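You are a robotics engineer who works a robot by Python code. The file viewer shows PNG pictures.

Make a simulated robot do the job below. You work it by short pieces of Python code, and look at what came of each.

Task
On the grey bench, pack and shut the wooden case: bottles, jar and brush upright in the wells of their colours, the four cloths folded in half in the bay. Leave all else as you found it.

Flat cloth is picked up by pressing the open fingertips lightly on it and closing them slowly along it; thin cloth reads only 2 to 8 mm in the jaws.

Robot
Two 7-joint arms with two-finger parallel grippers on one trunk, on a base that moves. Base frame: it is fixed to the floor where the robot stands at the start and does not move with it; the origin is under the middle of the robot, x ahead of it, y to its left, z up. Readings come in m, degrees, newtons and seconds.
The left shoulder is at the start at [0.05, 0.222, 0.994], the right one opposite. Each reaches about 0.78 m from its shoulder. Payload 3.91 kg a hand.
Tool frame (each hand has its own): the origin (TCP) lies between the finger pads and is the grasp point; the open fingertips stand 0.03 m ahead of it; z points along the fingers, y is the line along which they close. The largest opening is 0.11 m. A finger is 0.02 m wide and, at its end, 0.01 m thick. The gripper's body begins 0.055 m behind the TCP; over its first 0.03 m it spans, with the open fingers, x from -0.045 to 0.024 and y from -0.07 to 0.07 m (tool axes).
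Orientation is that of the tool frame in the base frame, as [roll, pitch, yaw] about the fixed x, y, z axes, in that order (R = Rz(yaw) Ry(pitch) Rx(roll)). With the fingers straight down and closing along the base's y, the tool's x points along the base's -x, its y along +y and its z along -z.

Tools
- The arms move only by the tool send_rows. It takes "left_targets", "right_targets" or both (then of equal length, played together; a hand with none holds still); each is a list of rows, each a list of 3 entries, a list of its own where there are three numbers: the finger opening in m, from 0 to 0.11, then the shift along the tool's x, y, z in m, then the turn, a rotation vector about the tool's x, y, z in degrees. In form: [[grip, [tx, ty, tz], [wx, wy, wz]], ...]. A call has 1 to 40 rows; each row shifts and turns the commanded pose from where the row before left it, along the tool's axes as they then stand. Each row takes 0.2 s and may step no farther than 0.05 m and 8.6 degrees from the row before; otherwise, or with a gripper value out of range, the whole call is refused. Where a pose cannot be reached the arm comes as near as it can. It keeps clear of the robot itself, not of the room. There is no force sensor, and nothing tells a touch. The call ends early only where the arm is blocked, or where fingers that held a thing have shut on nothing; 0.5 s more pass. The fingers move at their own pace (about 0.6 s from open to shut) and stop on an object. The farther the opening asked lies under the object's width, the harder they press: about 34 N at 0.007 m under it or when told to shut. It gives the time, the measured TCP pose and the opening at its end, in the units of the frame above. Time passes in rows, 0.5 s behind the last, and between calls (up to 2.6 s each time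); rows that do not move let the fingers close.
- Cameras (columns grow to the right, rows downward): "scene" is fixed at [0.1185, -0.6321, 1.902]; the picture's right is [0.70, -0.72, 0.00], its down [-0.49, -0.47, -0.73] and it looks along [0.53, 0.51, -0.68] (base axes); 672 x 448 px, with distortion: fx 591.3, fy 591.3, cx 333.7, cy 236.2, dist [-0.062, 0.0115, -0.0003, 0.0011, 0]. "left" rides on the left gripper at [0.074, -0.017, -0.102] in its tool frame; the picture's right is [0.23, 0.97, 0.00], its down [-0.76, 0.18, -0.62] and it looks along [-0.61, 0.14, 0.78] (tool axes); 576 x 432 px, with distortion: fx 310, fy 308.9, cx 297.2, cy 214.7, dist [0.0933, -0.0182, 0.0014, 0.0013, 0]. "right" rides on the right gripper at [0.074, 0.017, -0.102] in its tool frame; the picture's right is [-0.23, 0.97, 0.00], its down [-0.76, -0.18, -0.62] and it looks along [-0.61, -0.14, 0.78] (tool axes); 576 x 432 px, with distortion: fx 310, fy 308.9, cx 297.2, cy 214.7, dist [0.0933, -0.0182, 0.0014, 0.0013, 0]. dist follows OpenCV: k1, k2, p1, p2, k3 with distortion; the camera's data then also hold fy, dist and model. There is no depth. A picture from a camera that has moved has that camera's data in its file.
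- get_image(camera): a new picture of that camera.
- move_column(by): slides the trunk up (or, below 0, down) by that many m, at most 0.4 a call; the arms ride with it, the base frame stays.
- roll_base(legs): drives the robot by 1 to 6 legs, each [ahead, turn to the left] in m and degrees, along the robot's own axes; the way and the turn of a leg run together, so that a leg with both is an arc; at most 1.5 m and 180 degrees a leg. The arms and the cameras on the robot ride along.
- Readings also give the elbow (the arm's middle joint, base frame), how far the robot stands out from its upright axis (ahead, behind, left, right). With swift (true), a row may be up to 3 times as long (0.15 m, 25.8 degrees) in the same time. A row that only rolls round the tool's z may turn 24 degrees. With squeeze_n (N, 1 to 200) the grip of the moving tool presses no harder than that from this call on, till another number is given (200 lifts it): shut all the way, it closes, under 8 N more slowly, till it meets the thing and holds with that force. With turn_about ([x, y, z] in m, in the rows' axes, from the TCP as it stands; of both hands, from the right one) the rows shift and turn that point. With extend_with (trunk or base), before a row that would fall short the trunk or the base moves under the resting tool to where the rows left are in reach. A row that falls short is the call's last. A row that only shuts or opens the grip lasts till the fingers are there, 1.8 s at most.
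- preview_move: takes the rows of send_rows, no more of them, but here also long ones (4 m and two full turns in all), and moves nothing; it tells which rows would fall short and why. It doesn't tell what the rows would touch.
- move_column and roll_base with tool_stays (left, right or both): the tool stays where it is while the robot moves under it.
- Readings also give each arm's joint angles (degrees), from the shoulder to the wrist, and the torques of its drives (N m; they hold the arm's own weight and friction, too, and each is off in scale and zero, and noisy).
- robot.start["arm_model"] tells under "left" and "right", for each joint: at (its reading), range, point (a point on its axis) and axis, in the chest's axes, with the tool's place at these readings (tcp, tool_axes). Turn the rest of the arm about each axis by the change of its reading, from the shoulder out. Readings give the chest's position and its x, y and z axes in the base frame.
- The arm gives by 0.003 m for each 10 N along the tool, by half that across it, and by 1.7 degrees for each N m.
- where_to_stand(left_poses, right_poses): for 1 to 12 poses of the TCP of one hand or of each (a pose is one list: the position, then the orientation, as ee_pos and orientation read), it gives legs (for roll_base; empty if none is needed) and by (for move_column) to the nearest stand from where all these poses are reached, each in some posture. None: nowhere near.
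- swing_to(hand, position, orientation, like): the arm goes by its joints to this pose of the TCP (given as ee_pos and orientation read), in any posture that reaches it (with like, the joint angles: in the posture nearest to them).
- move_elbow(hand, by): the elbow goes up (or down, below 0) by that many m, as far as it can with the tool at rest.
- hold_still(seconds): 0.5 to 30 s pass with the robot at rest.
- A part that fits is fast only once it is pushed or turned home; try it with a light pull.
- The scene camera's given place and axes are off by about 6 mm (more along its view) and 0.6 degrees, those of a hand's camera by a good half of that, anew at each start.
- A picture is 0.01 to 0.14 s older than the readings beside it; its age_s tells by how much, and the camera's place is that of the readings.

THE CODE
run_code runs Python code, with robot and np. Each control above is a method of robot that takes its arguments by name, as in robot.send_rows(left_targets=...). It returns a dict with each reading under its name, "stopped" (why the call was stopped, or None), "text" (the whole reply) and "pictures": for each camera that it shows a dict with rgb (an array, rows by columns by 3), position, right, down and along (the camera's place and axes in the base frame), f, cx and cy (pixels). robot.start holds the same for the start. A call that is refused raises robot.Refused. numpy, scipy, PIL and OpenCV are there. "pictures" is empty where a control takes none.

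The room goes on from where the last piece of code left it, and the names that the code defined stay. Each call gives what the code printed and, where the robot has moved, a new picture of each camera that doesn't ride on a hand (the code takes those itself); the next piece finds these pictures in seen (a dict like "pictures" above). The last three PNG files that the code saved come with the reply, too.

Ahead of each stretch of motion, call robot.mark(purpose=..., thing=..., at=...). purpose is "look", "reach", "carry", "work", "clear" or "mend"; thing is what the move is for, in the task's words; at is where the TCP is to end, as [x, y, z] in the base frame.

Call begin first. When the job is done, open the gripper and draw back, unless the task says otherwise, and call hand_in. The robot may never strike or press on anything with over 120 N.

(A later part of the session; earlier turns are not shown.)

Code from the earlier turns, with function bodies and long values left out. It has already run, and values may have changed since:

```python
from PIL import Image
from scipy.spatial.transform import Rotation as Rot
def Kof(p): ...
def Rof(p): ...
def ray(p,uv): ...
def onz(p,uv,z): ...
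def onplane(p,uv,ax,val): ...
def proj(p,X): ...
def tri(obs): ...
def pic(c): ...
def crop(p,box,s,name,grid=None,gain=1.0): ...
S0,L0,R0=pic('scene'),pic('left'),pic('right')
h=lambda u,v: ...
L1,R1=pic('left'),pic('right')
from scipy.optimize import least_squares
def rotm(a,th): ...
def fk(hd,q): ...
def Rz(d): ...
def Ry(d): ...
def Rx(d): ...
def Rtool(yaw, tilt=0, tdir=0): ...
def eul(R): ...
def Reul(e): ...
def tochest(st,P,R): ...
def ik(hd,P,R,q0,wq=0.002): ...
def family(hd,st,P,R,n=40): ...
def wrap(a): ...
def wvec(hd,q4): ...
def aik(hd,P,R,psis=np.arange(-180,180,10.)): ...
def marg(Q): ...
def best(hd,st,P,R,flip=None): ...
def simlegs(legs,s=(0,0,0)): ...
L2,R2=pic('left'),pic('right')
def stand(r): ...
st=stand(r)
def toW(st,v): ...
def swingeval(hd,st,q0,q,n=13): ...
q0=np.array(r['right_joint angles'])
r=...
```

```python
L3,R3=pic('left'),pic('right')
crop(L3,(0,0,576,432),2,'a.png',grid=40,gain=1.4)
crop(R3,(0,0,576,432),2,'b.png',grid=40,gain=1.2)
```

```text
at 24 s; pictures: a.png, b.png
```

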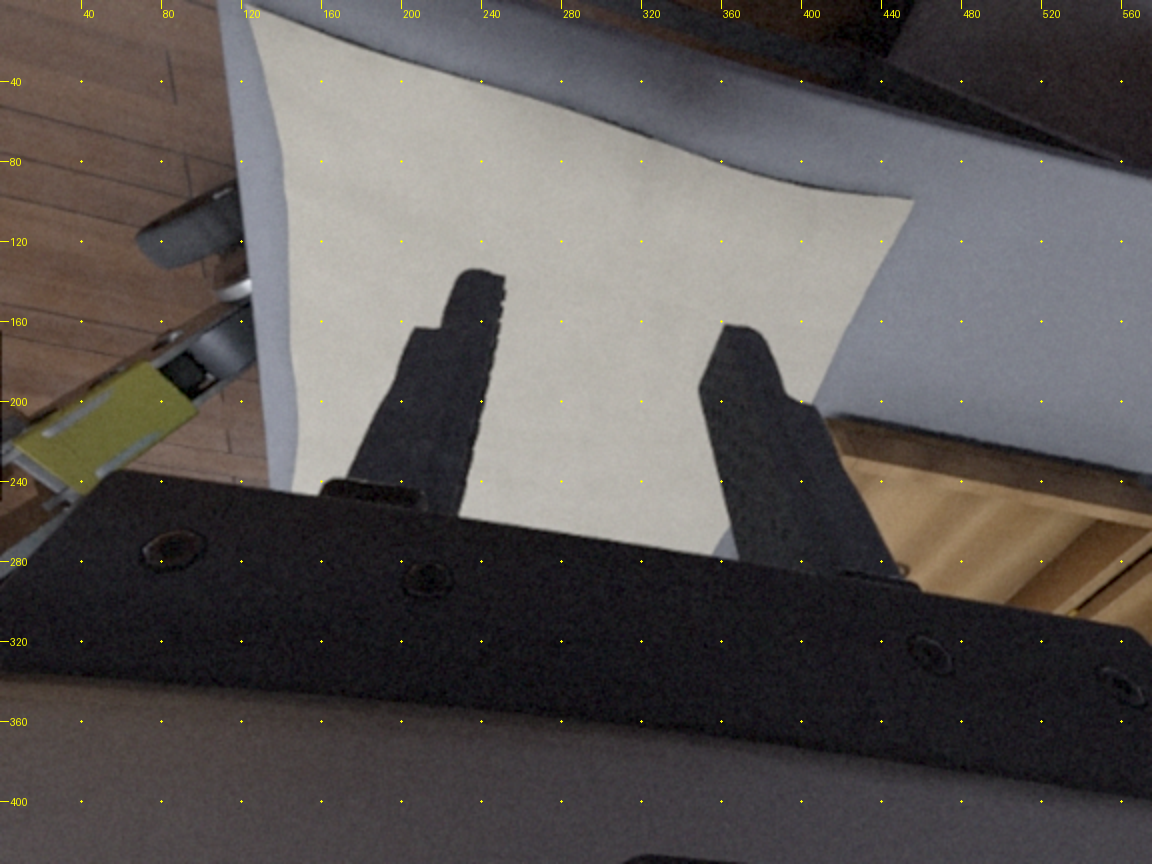

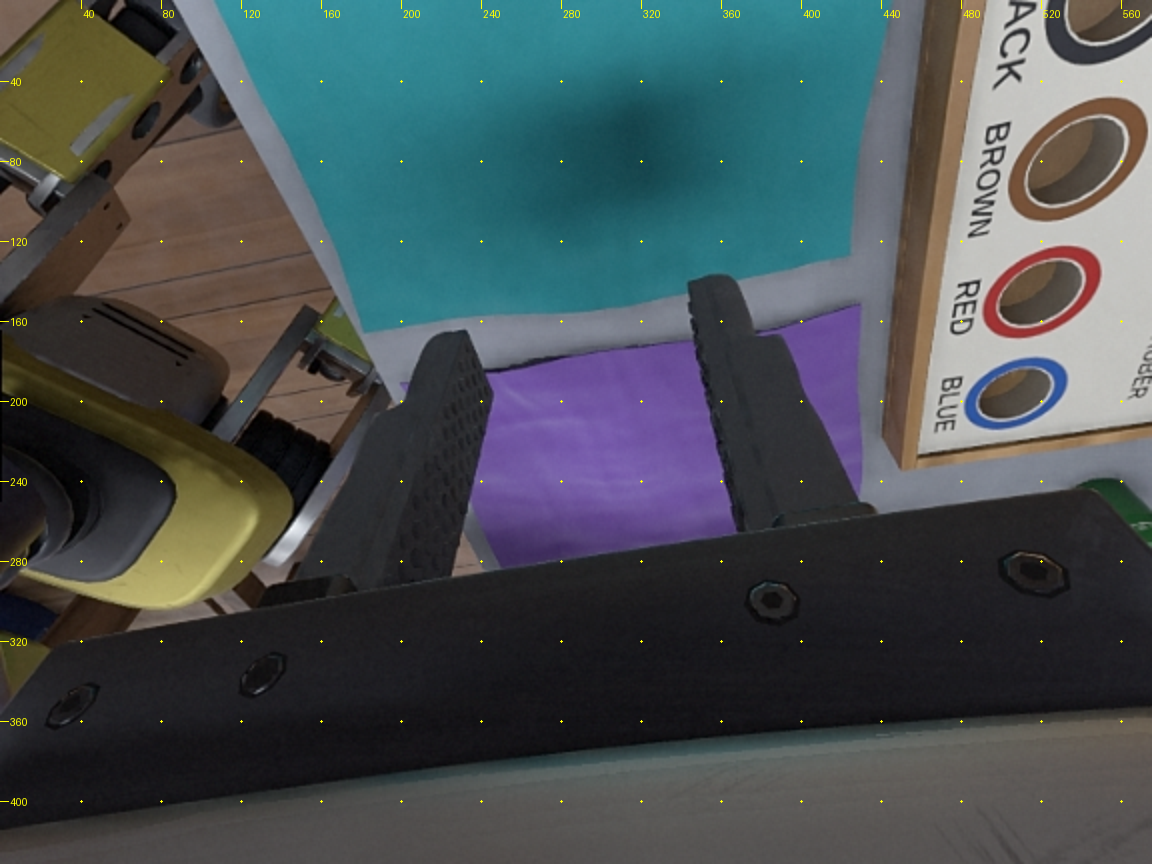

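```python
IM={'S0':(S0,'scene',0),'L0':(L0,'left',0),'R0':(R0,'right',0),'L1':(L1,'left',0),'R1':(R1,'right',0),'L2':(L2,'left',1),'R2':(R2,'right',1),'L3':(L3,'left',1),'R3':(R3,'right',1)}
OB={
'c_nl':dict(S0=(179.3,338.3),L0=(409.8,39.3),L1=(189,59.5),L2=(110,17),L3=(123,3)),
'c_fl':dict(S0=(262.8,282.8),L0=(333.3,217.3),L3=(456,99)),
'c_nr':dict(L1=(397,113),R0=(509.3,73.8),L2=(263,164),R2=(56.5,129)),
'c_fr':dict(S0=(332,338),L2=(411,48.5)),
't_nl':dict(L1=(419,115),R0=(484.8,84.3),L2=(277,172.5),R2=(76,133)),
't_fl':dict(S0=(344.5,346),L2=(427,69.5)),
't_fr':dict(S0=(428.3,416.3),R0=(312.8,251.3),L2=(488,193),R2=(291,50),R3=(424.5,127)),
't_nr':dict(R0=(286.8,122.8),L2=(358,256),R3=(181,165.5)),
'p_fl':dict(S0=(441.8,423.8),R0=(298.3,255.3),L2=(499,202),R2=(313,56.5),R3=(429.5,151)),
'p_nl':dict(R0=(264.8,133.3),R2=(251,196),R3=(199,190)),
'p_fr':dict(R0=(175.8,273.8),R2=(459.5,128.5),L2=(541,277)),
'r_fl':dict(R2=(476,134),L2=(548,286)),
'w_blue':dict(S0=(485.5,412),R2=(382,20),R3=(507,196)),
'w_red':dict(S0=(462,394.5),R3=(520,145),L2=(555.5,187)),
'w_brown':dict(S0=(440,378),R3=(538,79),L2=(545,161.5)),
'w_black':dict(S0=(418.5,362.5),L2=(532.5,133)),
'k_fr':dict(S0=(487,441),R2=(387,79),R3=(450,234),L2=(540,239.5)),
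'k_fl':dict(S0=(296.5,294.5),L0=(262.3,223.8),L3=(421,227)),
'k_divf':dict(S0=(394,365),L2=(489,134)),
'b_nl':dict(S0=(170.8,337.3),L0=(432.8,32.8),L1=(168,62)),
}
CAL={c:np.zeros(6) for c in ('scene','left','right')}
STE={0:np.zeros(3)}
def corr(p,c,cal=None,ste=None):
    v=CAL[c] if cal is None else cal
    R=Rof(p);U,_,Vt=np.linalg.svd(R);R=U@Vt
    pos=np.array(p['position'])+R@v[:3];R=R@Rot.from_rotvec(v[3:]).as_matrix()
    if ste is not None and c!='scene':
        c0=np.array([0.265,-0.32,0]);Rb=Rz(np.degrees(ste[2]));pos=c0+Rb@(pos-c0)+np.array([ste[0],ste[1],0]);R=Rb@R
    q=dict(p);q.update(position=pos,right=R[:,0],down=R[:,1],along=R[:,2]);return q
def BA(verbose=True,sst=(0.003,0.003,0.003)):
    global PT
    names=list(OB);sts=sorted({v[2] for v in IM.values()}-{0})
    X0=np.array([tri([(IM[k][0],uv) for k,uv in OB[n].items()])[0] for n in names])
    cams=['scene','left','right']
    byim={k:[(i,OB[n][k]) for i,n in enumerate(names) if k in OB[n]] for k in IM}
    def f(x,show=False):
        cal={c:x[6*i:6*i+6] for i,c in enumerate(cams)}
        se={s:x[18+3*i:21+3*i] for i,s in enumerate(sts)};se[0]=np.zeros(3)
        X=x[18+3*len(sts):].reshape(-1,3);out=[]
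        for k,(p,c,s) in IM.items():
            if not byim[k]: continue
            idx=[i for i,_ in byim[k]];uv=np.array([u for _,u in byim[k]])
            e=proj(corr(p,c,cal[c],se[s]),X[idx])-uv;out.append(e.ravel()/0.6)
            if show: print(k,' '.join(f'{names[i]}:{np.linalg.norm(ee):.1f}' for i,ee in zip(idx,e)))
        out.append(cal['scene']/np.array([.004,.004,.008,.007,.007,.007]))
        for c in cams[1:]: out.append(cal[c]/np.array([.002,.002,.004,.004,.004,.004]))
        for s in sts: out.append(se[s]/np.array(sst))
        return np.concatenate(out)
    x0=np.r_[np.zeros(18+3*len(sts)),X0.ravel()]
    s=least_squares(f,x0,loss='soft_l1',f_scale=2,x_scale=0.003)
    for i,c in enumerate(cams): CAL[c]=s.x[6*i:6*i+6]
    for i,k in enumerate(sts): STE[k]=s.x[18+3*i:21+3*i]
    PT=dict(zip(names,s.x[18+3*len(sts):].reshape(-1,3)))
    if verbose:
        f(s.x,True);print(CAL,STE)
        for n in names: print(n,PT[n])
BA()
```

```text
S0 c_nl:0.4 c_fl:0.4 c_fr:0.4 t_fl:0.4 t_fr:0.2 p_fl:0.6 w_blue:0.3 w_red:0.4 w_brown:0.4 w_black:0.1 k_fr:1.2 k_fl:0.5 k_divf:0.5 b_nl:0.1
L0 c_nl:0.4 c_fl:0.7 k_fl:1.0 b_nl:0.3
R0 c_nr:0.2 t_nl:0.4 t_fr:0.8 t_nr:0.4 p_fl:0.5 p_nl:0.2 p_fr:0.3
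L1 c_nl:0.3 c_nr:0.4 t_nl:0.8 b_nl:0.4
L2 c_nl:0.9 c_nr:0.8 c_fr:0.2 t_nl:1.0 t_fl:0.2 t_fr:1.0 t_nr:1.3 p_fl:0.1 p_fr:0.4 r_fl:1.0 w_red:0.3 w_brown:0.0 w_black:0.1 k_fr:1.2 k_divf:0.2
R2 c_nr:0.3 t_nl:0.5 t_fr:1.3 p_fl:0.5 p_nl:0.7 p_fr:0.1 r_fl:0.7 w_blue:0.3 k_fr:0.5
L3 c_nl:0.5 c_fl:0.3 k_fl:0.6
R3 t_fr:0.8 t_nr:0.3 p_fl:0.4 p_nl:0.3 w_blue:0.4 w_red:0.1 w_brown:0.1 k_fr:0.7
{'scene': array([ 0.0003,  0.0003, -0.0065,  0.002 , -0.0018,  0.0006]), 'left': array([-0.0029, -0.0001, -0.0019, -0.0036,  0.0072, -0.0005]), 'right': array([ 0.0042, -0.0002,  0.002 , -0.001 , -0.0066, -0.0012])} {0: array([0., 0., 0.]), 1: array([ 0.0018, -0.0006,  0.0034])}
c_nl [0.4699 0.2115 0.8053]
c_fl [0.7216 0.2076 0.805 ]
c_nr [ 0.4682 -0.0384  0.8045]
c_fr [ 0.7194 -0.0423  0.8065]
t_nl [ 0.473  -0.0646  0.8056]
t_fl [ 0.7237 -0.0782  0.8053]
t_fr [ 0.7132 -0.3268  0.8046]
t_nr [ 0.4617 -0.3127  0.8052]
p_fl [ 0.7189 -0.3562  0.8041]
p_nl [ 0.4677 -0.3457  0.8075]
p_fr [ 0.7123 -0.6044  0.8047]
r_fl [ 0.7145 -0.6303  0.8101]
w_blue [ 0.7881 -0.4127  0.8281]
w_red [ 0.7876 -0.3534  0.8297]
w_brown [ 0.7886 -0.2957  0.8296]
w_black [ 0.7888 -0.2375  0.8298]
k_fr [ 0.7362 -0.4533  0.8313]
k_fl [0.7389 0.0979 0.8338]
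k_divf [ 0.7467 -0.2023  0.8282]
b_nl [0.4599 0.2351 0.7982]
at 24 s; pictures: none, as the robot has not moved
```

```python
from scipy.spatial.transform import Slerp
from scipy.interpolate import PchipInterpolator
CMD={}
def sync(r,hands=('left','right')):
    for hd in hands:
        g=CMD[hd][2] if hd in CMD else r[hd+'_finger_gap']
        CMD[hd]=(np.array(r[hd+'_ee_pos'],float),Reul(r[hd+'_orientation']),g)
sync(r);CMD['left']=CMD['left'][:2]+(0.05,);CMD['right']=CMD['right'][:2]+(0.05,)
def torows(hd,seq):
    P,R,_=CMD[hd];rows=[]
    for p,rr,g in seq:
        rows.append([float(np.clip(g,0,0.11)),(R.T@(np.array(p)-P)).round(6).tolist(),np.degrees(Rot.from_matrix(R.T@rr).as_rotvec()).round(4).tolist()]);P,R=np.array(p,float),rr
    return rows
def paths(wps,v=0.04,w=7.5,ease=True):
    """wps: {hand:[(P,R,grip),...]} same number of waypoints; smooth common timing"""
    full={hd:[CMD[hd]]+[(np.array(p,float),R,g) for p,R,g in W] for hd,W in wps.items()}
    n=len(next(iter(full.values())));vs=np.broadcast_to(v,(n-1,));dur=[]
    for i in range(n-1):
        dur.append(max(max(np.linalg.norm(F[i+1][0]-F[i][0])/vs[i],np.degrees(Rot.from_matrix(F[i][1].T@F[i+1][1]).magnitude())/w,0.3) for F in full.values()))
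    T=np.r_[0,np.cumsum(dur)];N=int(np.ceil(T[-1]))+(1 if ease else 0)
    while True:
        wt=np.ones(N)
        if ease and N>=3: wt[0]=0.55;wt[-1]=0.45
        ts=np.minimum(np.cumsum(wt)/wt.sum()*T[-1],T[-1]);out={};ok=True
        for hd,F in full.items():
            Pp=PchipInterpolator(T,np.array([f[0] for f in F]))(ts);Rr=Slerp(T,Rot.from_matrix(np.array([f[1] for f in F])))(ts).as_matrix();G=np.interp(ts,T,[f[2] for f in F])
            out[hd]=list(zip(Pp,Rr,G))
            for row in torows(hd,out[hd]):
                if np.linalg.norm(row[1])>0.0495 or np.linalg.norm(row[2])>8.5: ok=False
        if ok: return out
        N+=1
def short(r):
    s=f"t={r['clock']} stopped={r['stopped']} chest={np.round(stand(r),4)}"
    for hd in ('left','right'):
        s+=f"\n {hd}: {r[hd+'_ee_pos']} {r[hd+'_orientation']} gap={r[hd+'_finger_gap']} err={np.round((np.array(r[hd+'_ee_pos'])-CMD[hd][0])*1000,1)} q={np.round(r[hd+'_joint angles']).astype(int).tolist()} tq={r[hd+'_joint torques']}"
    return s
def play(seqs,preview=False,quiet=False,**kw):
    global r
    args={hd+'_targets':torows(hd,s) for hd,s in seqs.items()}
    if preview:
        x=robot.preview_move(**args);print(len(next(iter(seqs.values()))),'rows:',x['text']);return x
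    r=robot.send_rows(**args,**kw)
    for hd,s in seqs.items(): CMD[hd]=(np.array(s[-1][0],float),s[-1][1],s[-1][2])
    if not quiet: print(short(r))
    if r['stopped'] or 'short' in r['text']: print(r['text'])
    return r
def pinchposes(c,yaw,z,half=0.1):
    e=Rz(yaw)@np.array([0,half,0])
    return {'left':(np.array([c[0],c[1],z])+e,Rtool(90+yaw)),'right':(np.array([c[0],c[1],z])-e,Rtool(90+yaw))}
cc=(0.5948,0.0846);cyaw=-0.8
pp=pinchposes(cc,cyaw,0.845);up=np.array([0,0,1.])
seq=paths({hd:[(pp[hd][0]+up*0.06+(np.array([0,-0.02,0]) if hd=='right' else 0),pp[hd][1],0.05),(pp[hd][0],pp[hd][1],0.05)] for hd in pp},v=[0.045,0.03])
x=play(seq,preview=True);print(x.keys())
```

```text
10 rows: every row is in reach
dict_keys(['stopped', 'text', 'every row is in reach', 'pictures'])
at 24 s; pictures: scene
```

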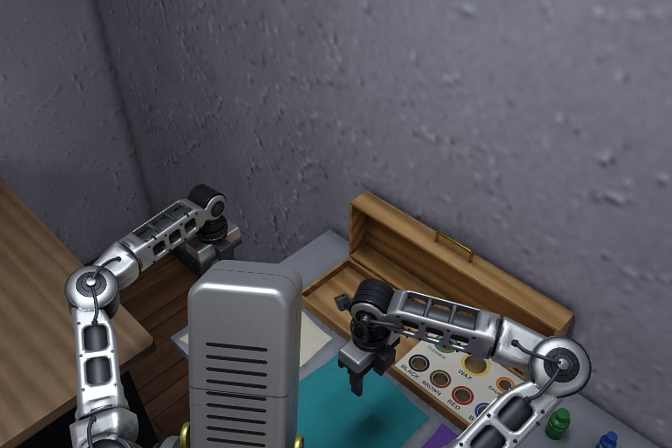

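```python
robot.mark(purpose="reach",thing="cream cloth",at=pp['left'][0].tolist())
play(seq)
L4,R4=pic('left'),pic('right')
def two(a,b,name='a.png',s=1.4):
    A=(255*(a['rgb']/255.)**(1/1.4)).astype(np.uint8);B=(255*(b['rgb']/255.)**(1/1.2)).astype(np.uint8)
    im=Image.fromarray(np.hstack([A,B]));im.resize((int(im.width*s),int(im.height*s)),Image.BICUBIC).save(name)
two(L4,R4)
```

```text
t=26.2 stopped=None chest=[ 0.2649 -0.32   35.8088  1.0488]
 left: [0.596, 0.1839, 0.8451] [179.8, 0.2, 89.0] gap=0.0499 err=[-0.2 -0.7  0.1] q=[100, 30, -112, 66, 105, -78, -94] tq=[14.14, -1.25, 5.89, -1.3, -0.05, -0.15, 0.01]
 right: [0.5935, -0.0155, 0.8453] [179.8, 0.0, 89.4] gap=0.0503 err=[ 0.1 -0.1  0.3] q=[101, 1, -107, 77, -75, 76, 19] tq=[15.1, 1.61, 5.13, -0.82, -0.06, -0.12, 0.02]
at 26 s; pictures: scene, a.png
```

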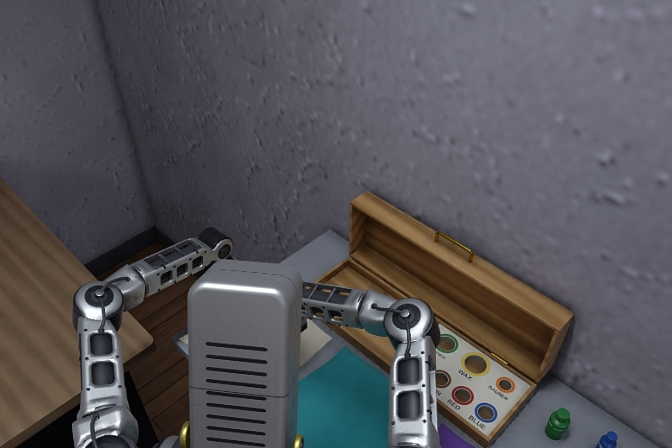

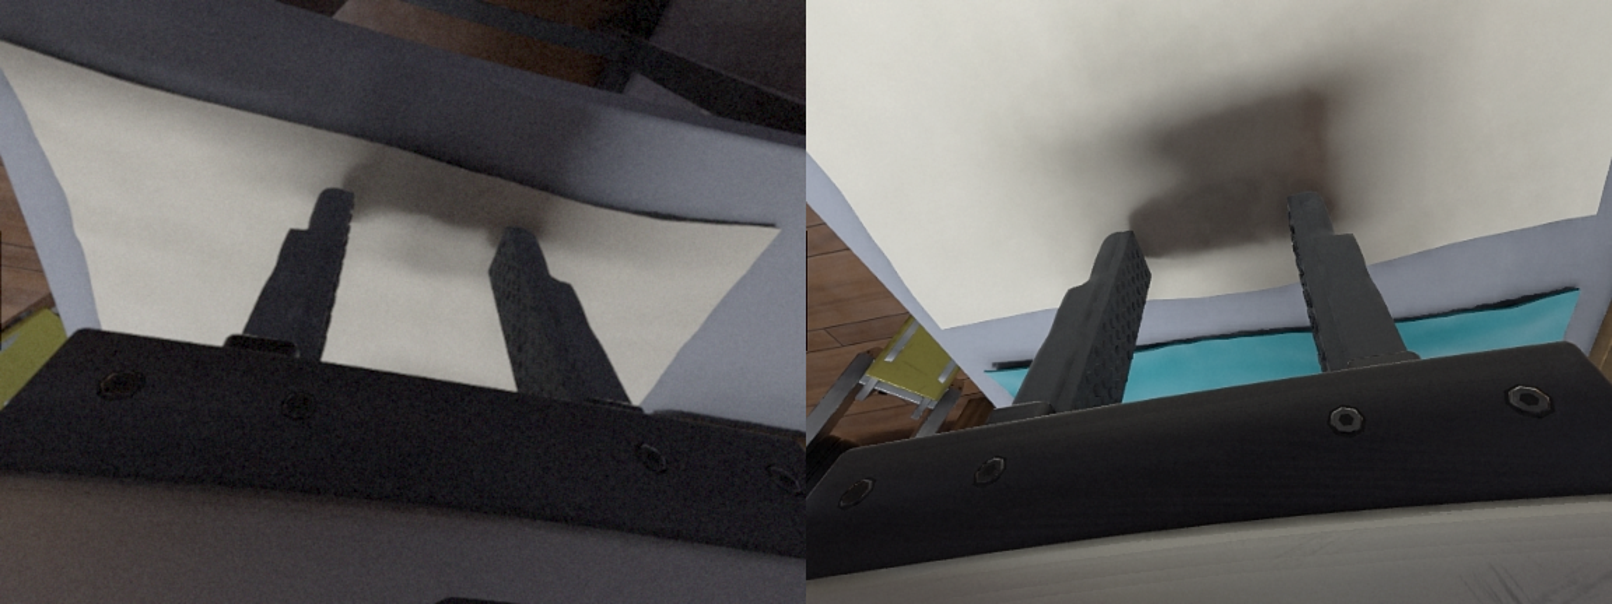

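```python
def jac(hd,q):
    p,R,pts,axs=fk(hd,q);return np.array([np.cross(a,p-x) for a,x in zip(axs,pts)])
def force(hd,r,r0):
    J=jac(hd,r[hd+'_joint angles'])[:4];dt=(np.array(r[hd+'_joint torques'])-np.array(r0[hd+'_joint torques']))[:4]
    return -float(J[:,2]@dt/(J[:,2]@J[:,2]))
r0=r
robot.mark(purpose="reach",thing="cream cloth",at=[0.596,0.1846,0.83])
for z in (0.835,0.832,0.829,0.827):
    pp=pinchposes(cc,cyaw,z)
    play({hd:[(pp[hd][0],pp[hd][1],0.05)] for hd in pp})
    F=[force(hd,r,r0) for hd in pp];print(z,'F',np.round(F,1))
    if min(F)>4 or max(F)>12: break
L5,R5=pic('left'),pic('right');two(L5,R5)
```

```text
t=26.9 stopped=None chest=[ 0.2649 -0.3201 35.8088  1.0488]
 left: [0.5958, 0.184, 0.8354] [179.8, 0.2, 89.0] gap=0.0499 err=[-0.4 -0.6  0.4] q=[99, 30, -112, 66, 104, -78, -94] tq=[14.14, -0.87, 5.72, -0.82, -0.05, -0.07, 0.01]
 right: [0.5933, -0.0155, 0.8354] [179.9, -0.1, 89.4] gap=0.0503 err=[-0.1 -0.1  0.4] q=[100, 1, -108, 77, -76, 75, 20] tq=[14.57, 0.53, 4.98, -1.07, -0.12, -0.12, 0.04]
0.835 F [0.2 1.2]
t=27.3 stopped=None chest=[ 0.265  -0.3199 35.8088  1.0488]
 left: [0.5959, 0.1841, 0.832] [179.8, 0.2, 89.0] gap=0.0499 err=[-0.3 -0.5  0. ] q=[98, 30, -112, 66, 104, -77, -94] tq=[14.52, -0.97, 5.72, -1.2, -0.08, -0.1, 0.01]
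 right: [0.5935, -0.0154, 0.833] [179.9, -0.1, 89.4] gap=0.0503 err=[ 0.1 -0.   1. ] q=[100, 1, -108, 77, -76, 75, 20] tq=[14.55, 0.48, 5.0, -1.16, -0.06, -0.13, 0.03]
0.832 F [-0.4  1.2]
t=27.7 stopped=None chest=[ 0.2647 -0.3204 35.8088  1.0489]
 left: [0.5958, 0.184, 0.8316] [179.8, 0.2, 89.0] gap=0.0499 err=[-0.4 -0.6  2.6] q=[98, 30, -112, 66, 104, -77, -94] tq=[12.18, -1.57, 5.04, -0.87, -0.07, 0.15, 0.01]
 right: [0.5933, -0.0155, 0.8317] [179.9, -0.1, 89.4] gap=0.0503 err=[-0.1 -0.1  2.7] q=[100, 1, -108, 77, -76, 75, 20] tq=[13.55, 0.18, 4.26, -0.98, -0.04, -0.11, -0.05]
0.829 F [3.7 3.8]
t=28.1 stopped=None chest=[ 0.2643 -0.3208 35.8088  1.049 ]
 left: [0.5958, 0.1839, 0.8315] [179.8, 0.0, 89.1] gap=0.0499 err=[-0.4 -0.7  4.5] q=[98, 30, -112, 65, 104, -77, -94] tq=[11.36, -1.52, 4.46, -0.52, 0.05, 0.16, -0.01]
 right: [0.5935, -0.0154, 0.8314] [180.0, -0.1, 89.4] gap=0.0503 err=[ 0.1 -0.   4.4] q=[100, 1, -108, 77, -76, 75, 19] tq=[11.68, -0.09, 3.38, -1.1, -0.36, -0.34, 0.0]
0.827 F [5.5 7.9]
at 28 s; pictures: scene, a.png
```

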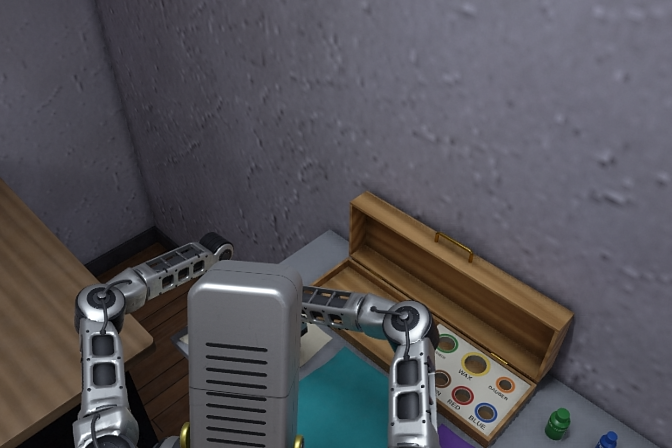

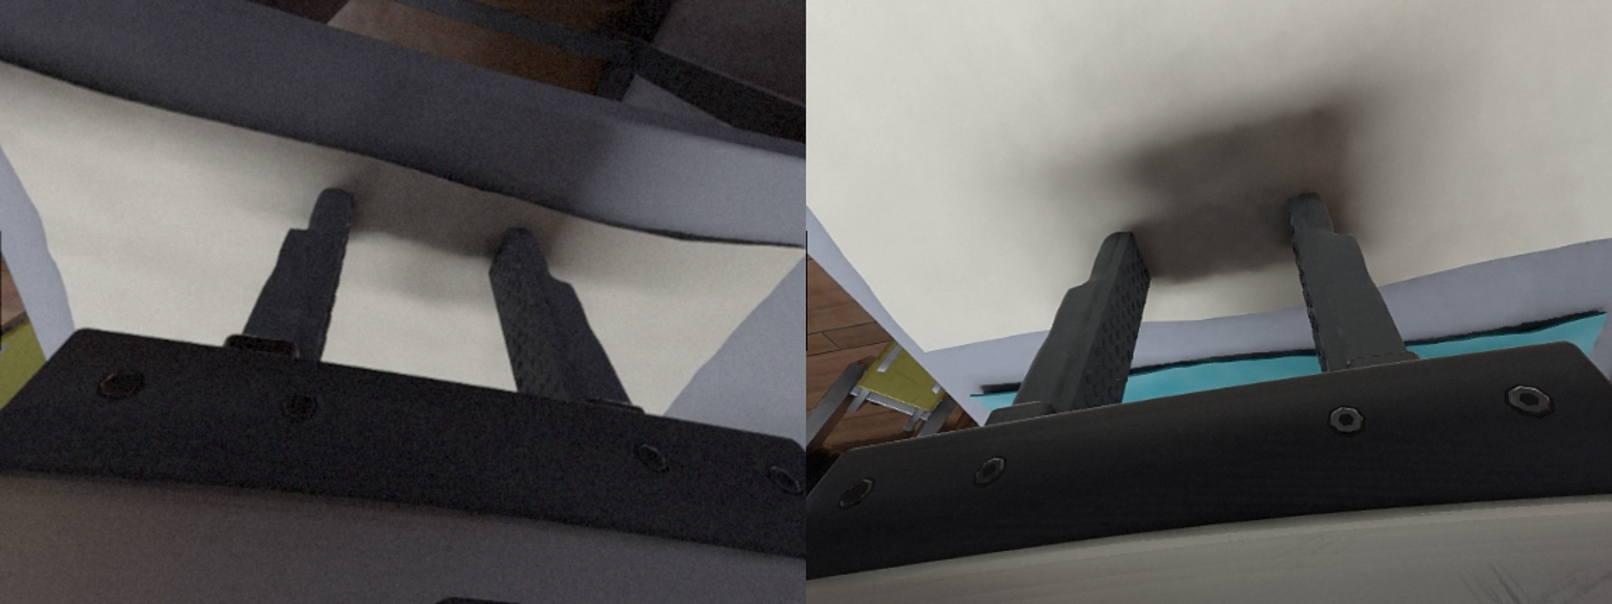

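```python
robot.mark(purpose="work",thing="cream cloth (pinch the fold line)",at=[0.596,0.1846,0.83])
gs=[0.043,0.036,0.029,0.022,0.015,0.008,0.0,0.0]
play({hd:[(pp[hd][0],pp[hd][1],g) for g in gs] for hd in pp})
L6,R6=pic('left'),pic('right');two(L6,R6)
```

```text
t=35.9 stopped=None chest=[ 0.2642 -0.3206 35.8088  1.0488]
 left: [0.5954, 0.1838, 0.8315] [179.8, -0.2, 89.5] gap=0.007 err=[-0.8 -0.8  4.5] q=[98, 30, -112, 66, 104, -77, -93] tq=[11.74, -1.52, 4.79, -0.48, 0.02, 0.42, -0.02]
 right: [0.593, -0.0148, 0.8315] [179.8, -0.3, 89.1] gap=0.009 err=[-0.4  0.6  4.5] q=[100, 1, -108, 77, -76, 75, 20] tq=[11.61, 0.77, 3.06, -0.39, 0.04, 0.18, 0.04]
at 36 s; pictures: scene, a.png
```

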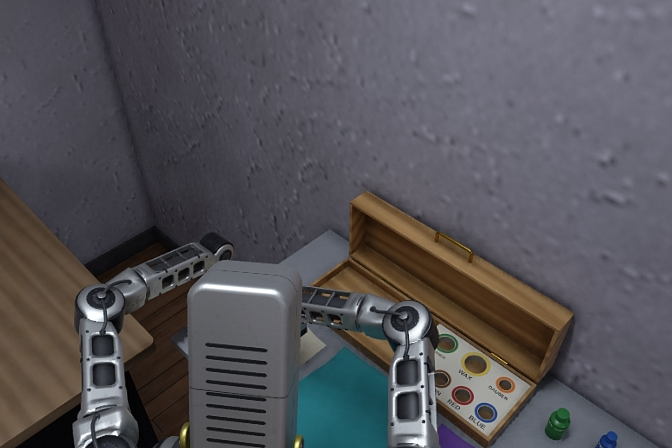

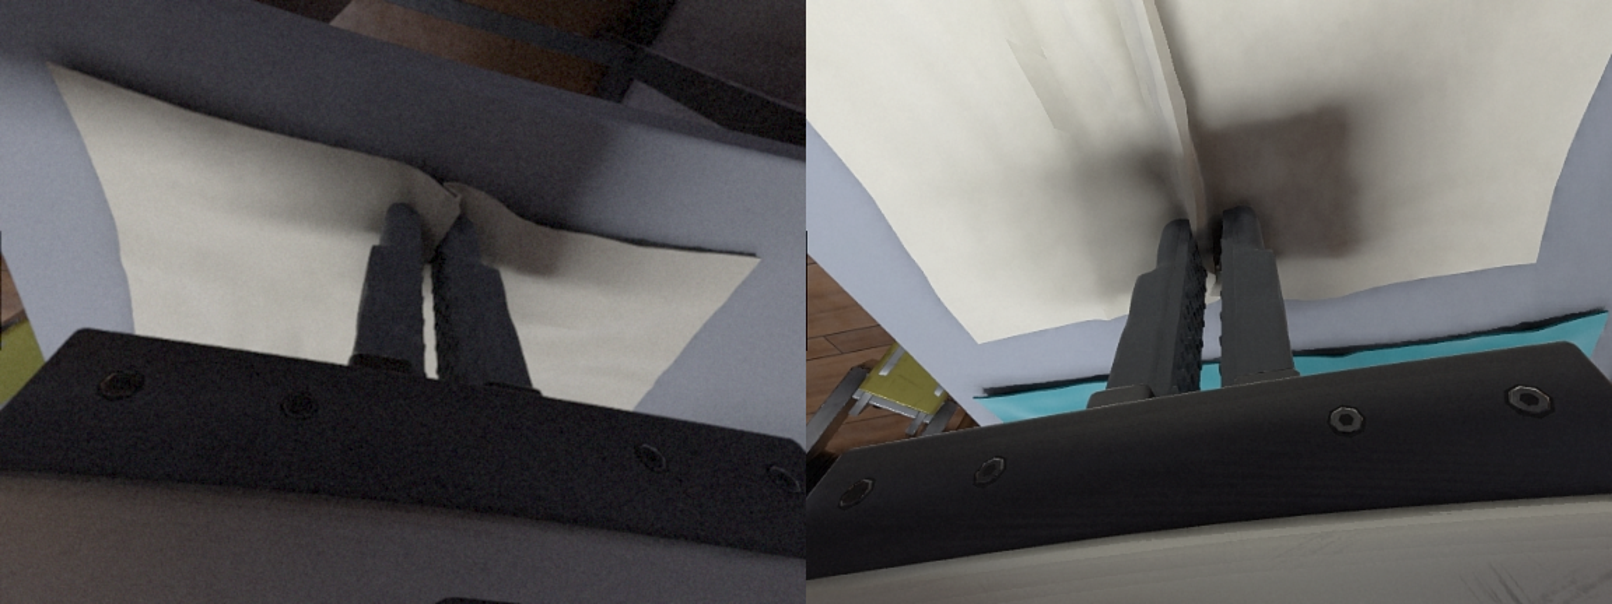

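```python
robot.mark(purpose="work",thing="cream cloth (lift it to fold in half)",at=[0.61,0.17,0.98])
seq=paths({hd:[(pp[hd][0]+up*0.07,pp[hd][1],0.0),(pp[hd][0]+np.array([0.0,-0.0,0.15]),pp[hd][1],0.0)] for hd in pp},v=0.028)
play(seq)
L7,R7=pic('left'),pic('right');two(L7,R7)
crop(R6,(180,0,400,260),4,'b.png',gain=1.2)
```

```text
t=37.8 stopped=None chest=[ 0.265  -0.32   35.8088  1.0485]
 left: [0.5958, 0.1843, 0.9771] [179.6, 0.2, 89.4] gap=0.002 err=[-0.4 -0.3  0.1] q=[112, 28, -108, 60, 110, -93, -96] tq=[14.58, -1.22, 5.55, -1.39, -0.09, -0.17, -0.03]
 right: [0.5935, -0.0161, 0.9781] [179.8, -0.1, 89.1] gap=0.0027 err=[ 0.1 -0.7  1.1] q=[113, 1, -98, 73, -66, 90, 16] tq=[14.35, 1.58, 4.85, -1.68, 0.0, -0.02, -0.04]
at 38 s; pictures: scene, a.png, b.png
```

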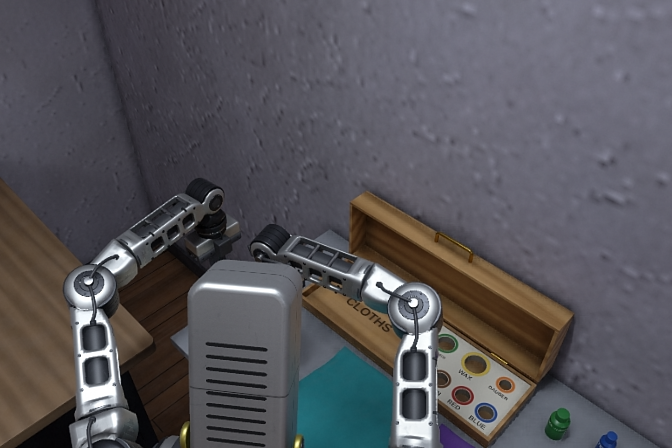

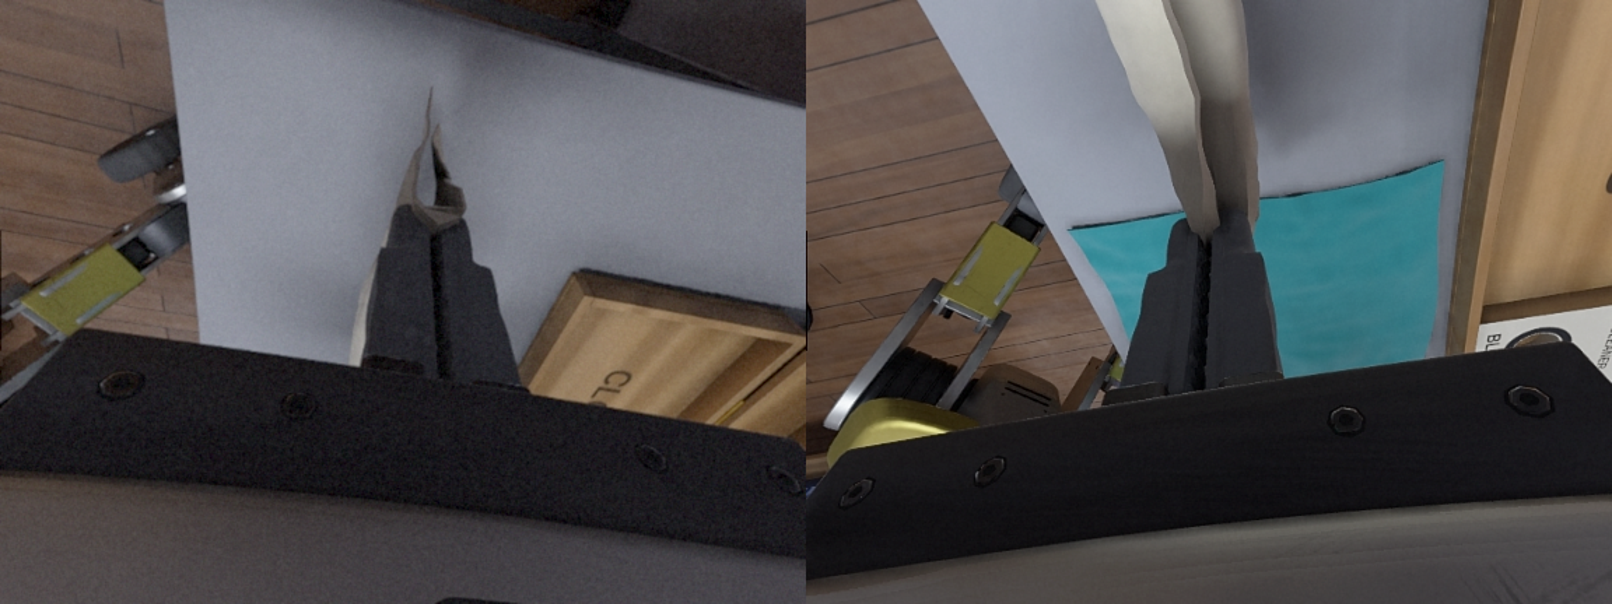

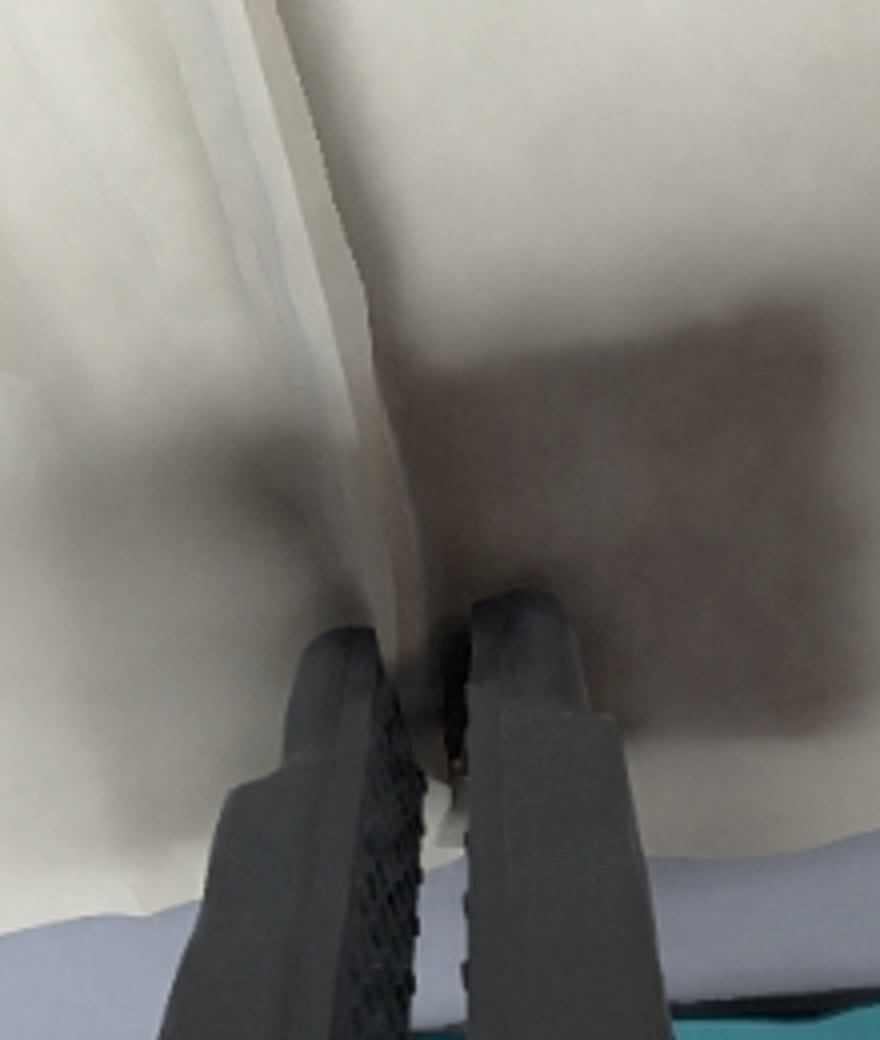

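```python
crop(L7,(240,40,380,190),7,'a.png',grid=10,gain=1.6)
Lc=corr(L7,'left')
for uv in [(308,62),(313,88)]: print([onplane(Lc,uv,1,y) for y in (0.2,0.207,0.214)])
for uv in [(413,194),(421,212),(576,240)]: print(onz(Lc,uv,0.831))
Sc=corr(S0,'scene')
for n,uv in dict(in_fl=(301,293.5),in_bl=(348,260),div_f=(394,365),div_b=(439,323),out_br=(535,384),out_bl=(348,257)).items(): print(n,onz(Sc,uv,0.831))
print('floor bl',[onz(Sc,(349,267),z) for z in (0.805,0.81,0.815)])
for n,uv in dict(lid_l=(349.5,202),lid_lb=(366,190.5)).items(): print(n,onplane(Sc,uv,1,0.097))
for n,uv in dict(lid_r=(558,331),lid_rb=(573.5,313)).items(): print(n,onplane(Sc,uv,1,-0.454),[onz(Sc,uv,z) for z in (1.0,1.01)])
```

```text
[array([0.6011, 0.2   , 0.8057]), array([0.5981, 0.207 , 0.8377]), array([0.5951, 0.214 , 0.8696])]
[array([0.602 , 0.2   , 0.8696]), array([0.5989, 0.207 , 0.8941]), array([0.5958, 0.214 , 0.9187])]
[0.7276 0.1131 0.831 ]
[0.7456 0.0939 0.831 ]
[0.9181 0.0929 0.831 ]
in_fl [0.7493 0.093  0.831 ]
in_bl [0.9129 0.0897 0.831 ]
div_f [ 0.7462 -0.2036  0.831 ]
div_b [ 0.9085 -0.2037  0.831 ]
out_br [ 0.9164 -0.452   0.831 ]
out_bl [0.9209 0.0972 0.831 ]
floor bl [array([0.9152, 0.0877, 0.805 ]), array([0.9115, 0.0844, 0.81  ]), array([0.9079, 0.0812, 0.815 ])]
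lid_l [0.922 0.097 1.014]
lid_lb [0.9807 0.097  1.0155]
lid_r [ 0.916  -0.454   1.0135] [array([ 0.928 , -0.4513,  1.    ]), array([ 0.9191, -0.4533,  1.01  ])]
lid_rb [ 0.9788 -0.454   1.0125] [array([ 0.9909, -0.4514,  1.    ]), array([ 0.9812, -0.4535,  1.01  ])]
at 38 s; pictures: a.png
```

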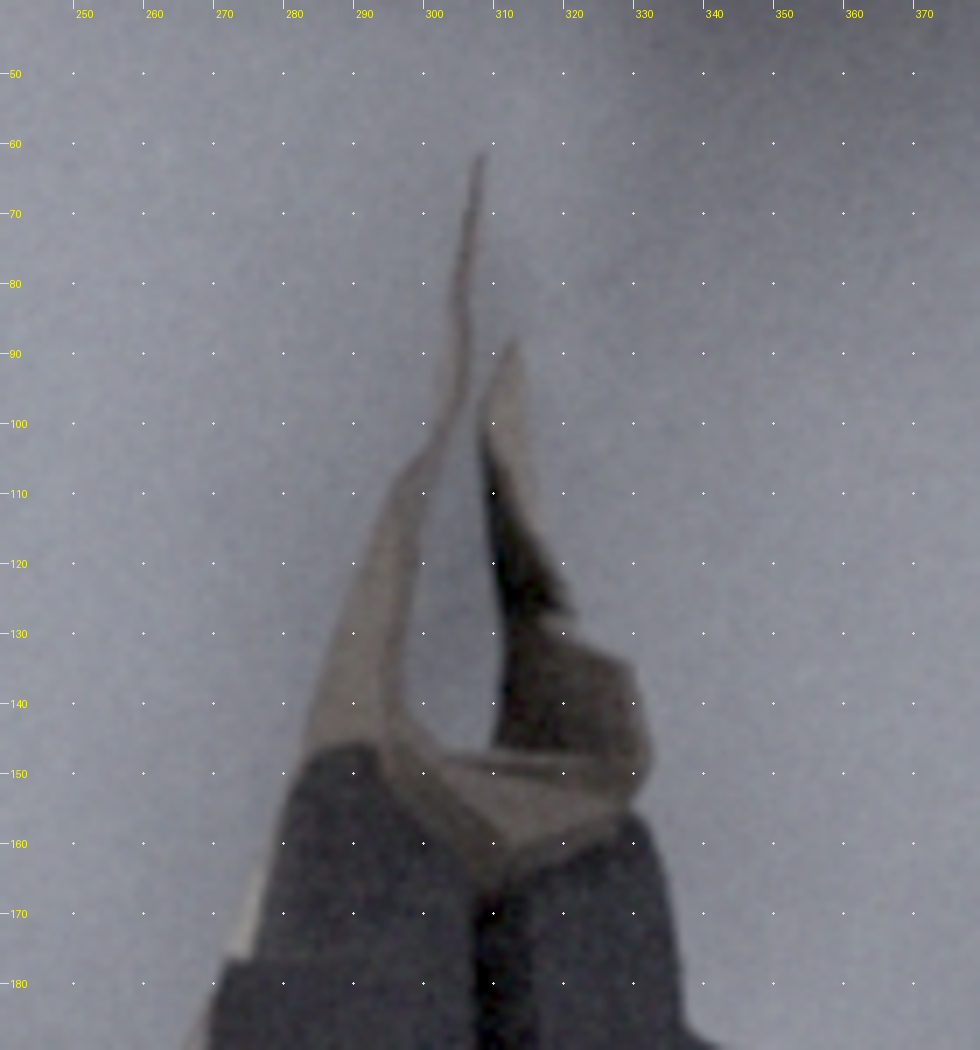

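```python
BAYY=-0.056;BYAW=-0.5
def baypose(xt,zt,a,half=0.1,dy=0.0):
    R=Rz(BYAW)@Rtool(90,a);out={}
    for hd,s in (('left',1),('right',-1)):
        tip=np.array([xt,BAYY+dy,zt])+Rz(BYAW)@np.array([0,s*half,0]);out[hd]=(tip-0.03*R[:,2],R)
    return out
def pairpath(keys,g,v=0.03,w=7.0,ease=True):
    """keys: list of pair poses; both hands move as one rigid pair"""
    gs=np.broadcast_to(g,(len(keys),))
    seq=paths({hd:[(k[hd][0],k[hd][1],gg) for k,gg in zip(keys,gs)] for hd in ('left','right')},v=v,w=w,ease=ease)
    d=[np.linalg.norm(a[0]-b[0]) for a,b in zip(seq['left'],seq['right'])];print('rows',len(d),'hand distance',round(min(d),4),round(max(d),4))
    return seq
def turn_to(hdg):
    global r
    r=robot.roll_base(legs=[[0,hdg-stand(r)[2]]]);sync(r);print(short(r))
robot.mark(purpose="carry",thing="cream cloth",at=baypose(0.9,0.935,45)['left'][0].tolist())
turn_to(19)
seq=pairpath([baypose(0.80,0.955,25),baypose(0.902,0.936,45)],0.0,v=0.028)
x=play(seq,preview=True)
if x.get('every row is in reach') is not None or 'every row' in x['text']:
    play(seq)
L8,R8=pic('left'),pic('right');two(L8,R8)
```

```text
t=39.4 stopped=None chest=[ 0.2648 -0.3197 18.9477  1.0485]
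 left: [0.7282, 0.0675, 0.9771] [179.8, 0.0, 72.2] gap=0.002 err=[0. 0. 0.] q=[112, 28, -108, 60, 110, -93, -97] tq=[13.92, -1.16, 5.65, -1.19, -0.03, -0.04, -0.09]
 right: [0.6666, -0.1236, 0.9774] [179.8, 0.0, 72.3] gap=0.0027 err=[0. 0. 0.] q=[113, 1, -98, 73, -66, 90, 16] tq=[14.82, 2.15, 4.7, -1.99, -0.06, 0.05, 0.09]
rows 9 hand distance 0.1986 0.2
9 rows: every row is in reach
t=41.8 stopped=None chest=[ 0.265  -0.32   18.9296  1.0486]
 left: [0.882, 0.0441, 0.9566] [135.0, 0.1, 89.2] gap=0.002 err=[ 0.3 -0.1 -0.6] q=[102, 25, -106, 60, 92, -43, -71] tq=[16.05, -0.21, 6.03, -0.84, -0.27, 0.47, 0.02]
 right: [0.8806, -0.1563, 0.9572] [135.2, -0.3, 89.3] gap=0.0027 err=[ 0.7 -0.5 -0. ] q=[111, 3, -116, 67, -107, 70, -2] tq=[16.78, 0.88, 4.07, -2.35, -0.84, 0.05, 0.0]
at 42 s; pictures: scene, a.png
```

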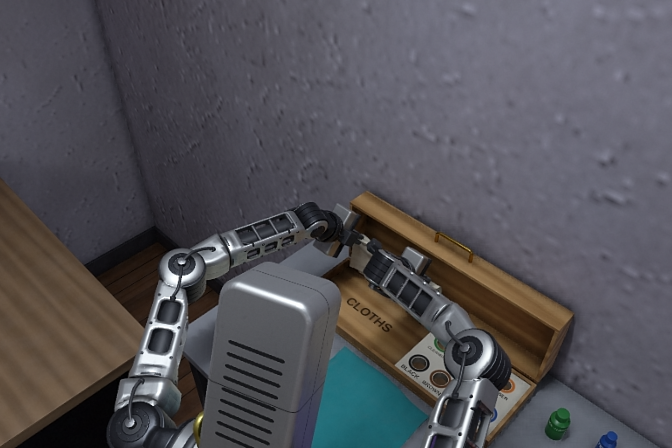

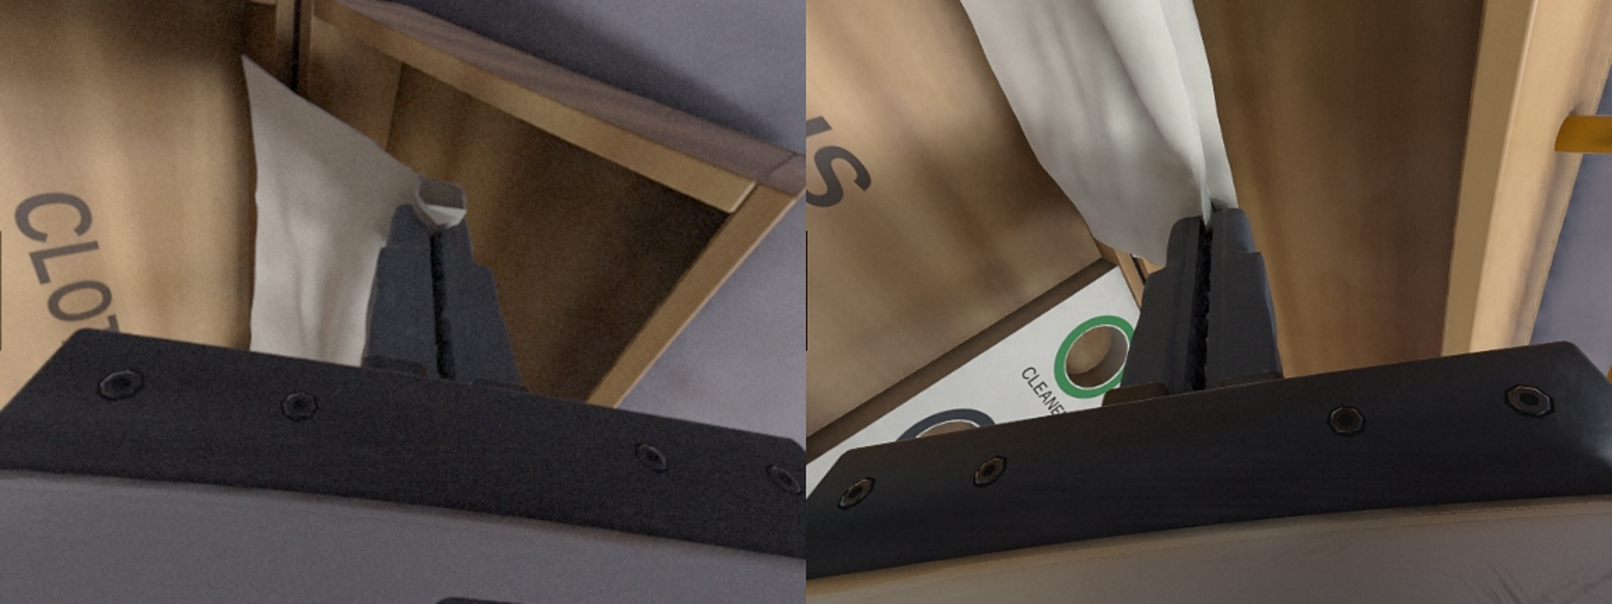

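```python
Lc=corr(L8,'left');print([onplane(Lc,(174,39),0,x) for x in (0.895,0.9,0.905,0.91)])
robot.mark(purpose="carry",thing="cream cloth",at=baypose(0.782,0.832,30)['left'][0].tolist())
seq=pairpath([baypose(0.888,0.915,45),baypose(0.865,0.886,43),baypose(0.825,0.852,37),baypose(0.783,0.832,30)],0.0,v=0.016)
x=play(seq,preview=True)
if 'every row' in x['text']:
    play(seq)
L9,R9=pic('left'),pic('right');two(L9,R9)
crop(pic('scene'),(280,220,480,400),5,'b.png')
```

```text
[array([0.895 , 0.0693, 0.8344]), array([0.9   , 0.0668, 0.8253]), array([0.905 , 0.0642, 0.8162]), array([0.91  , 0.0616, 0.8071])]
rows 11 hand distance 0.2 0.2
11 rows: every row is in reach
t=44.8 stopped=None chest=[ 0.265  -0.32   18.9242  1.0491]
 left: [0.7692, 0.0438, 0.8578] [150.0, 0.1, 89.5] gap=0.002 err=[ 0.3 -0.3 -0.2] q=[102, 38, -114, 86, 85, -48, -58] tq=[12.96, -1.13, 6.86, -0.95, -0.12, 0.18, -0.07]
 right: [0.7668, -0.1564, 0.8578] [150.2, -0.1, 89.4] gap=0.0027 err=[-0.3 -0.5 -0.2] q=[106, 5, -116, 84, -102, 72, 13] tq=[14.85, 1.69, 5.05, -1.71, -0.36, -0.01, -0.05]
at 45 s; pictures: scene, a.png, b.png
```

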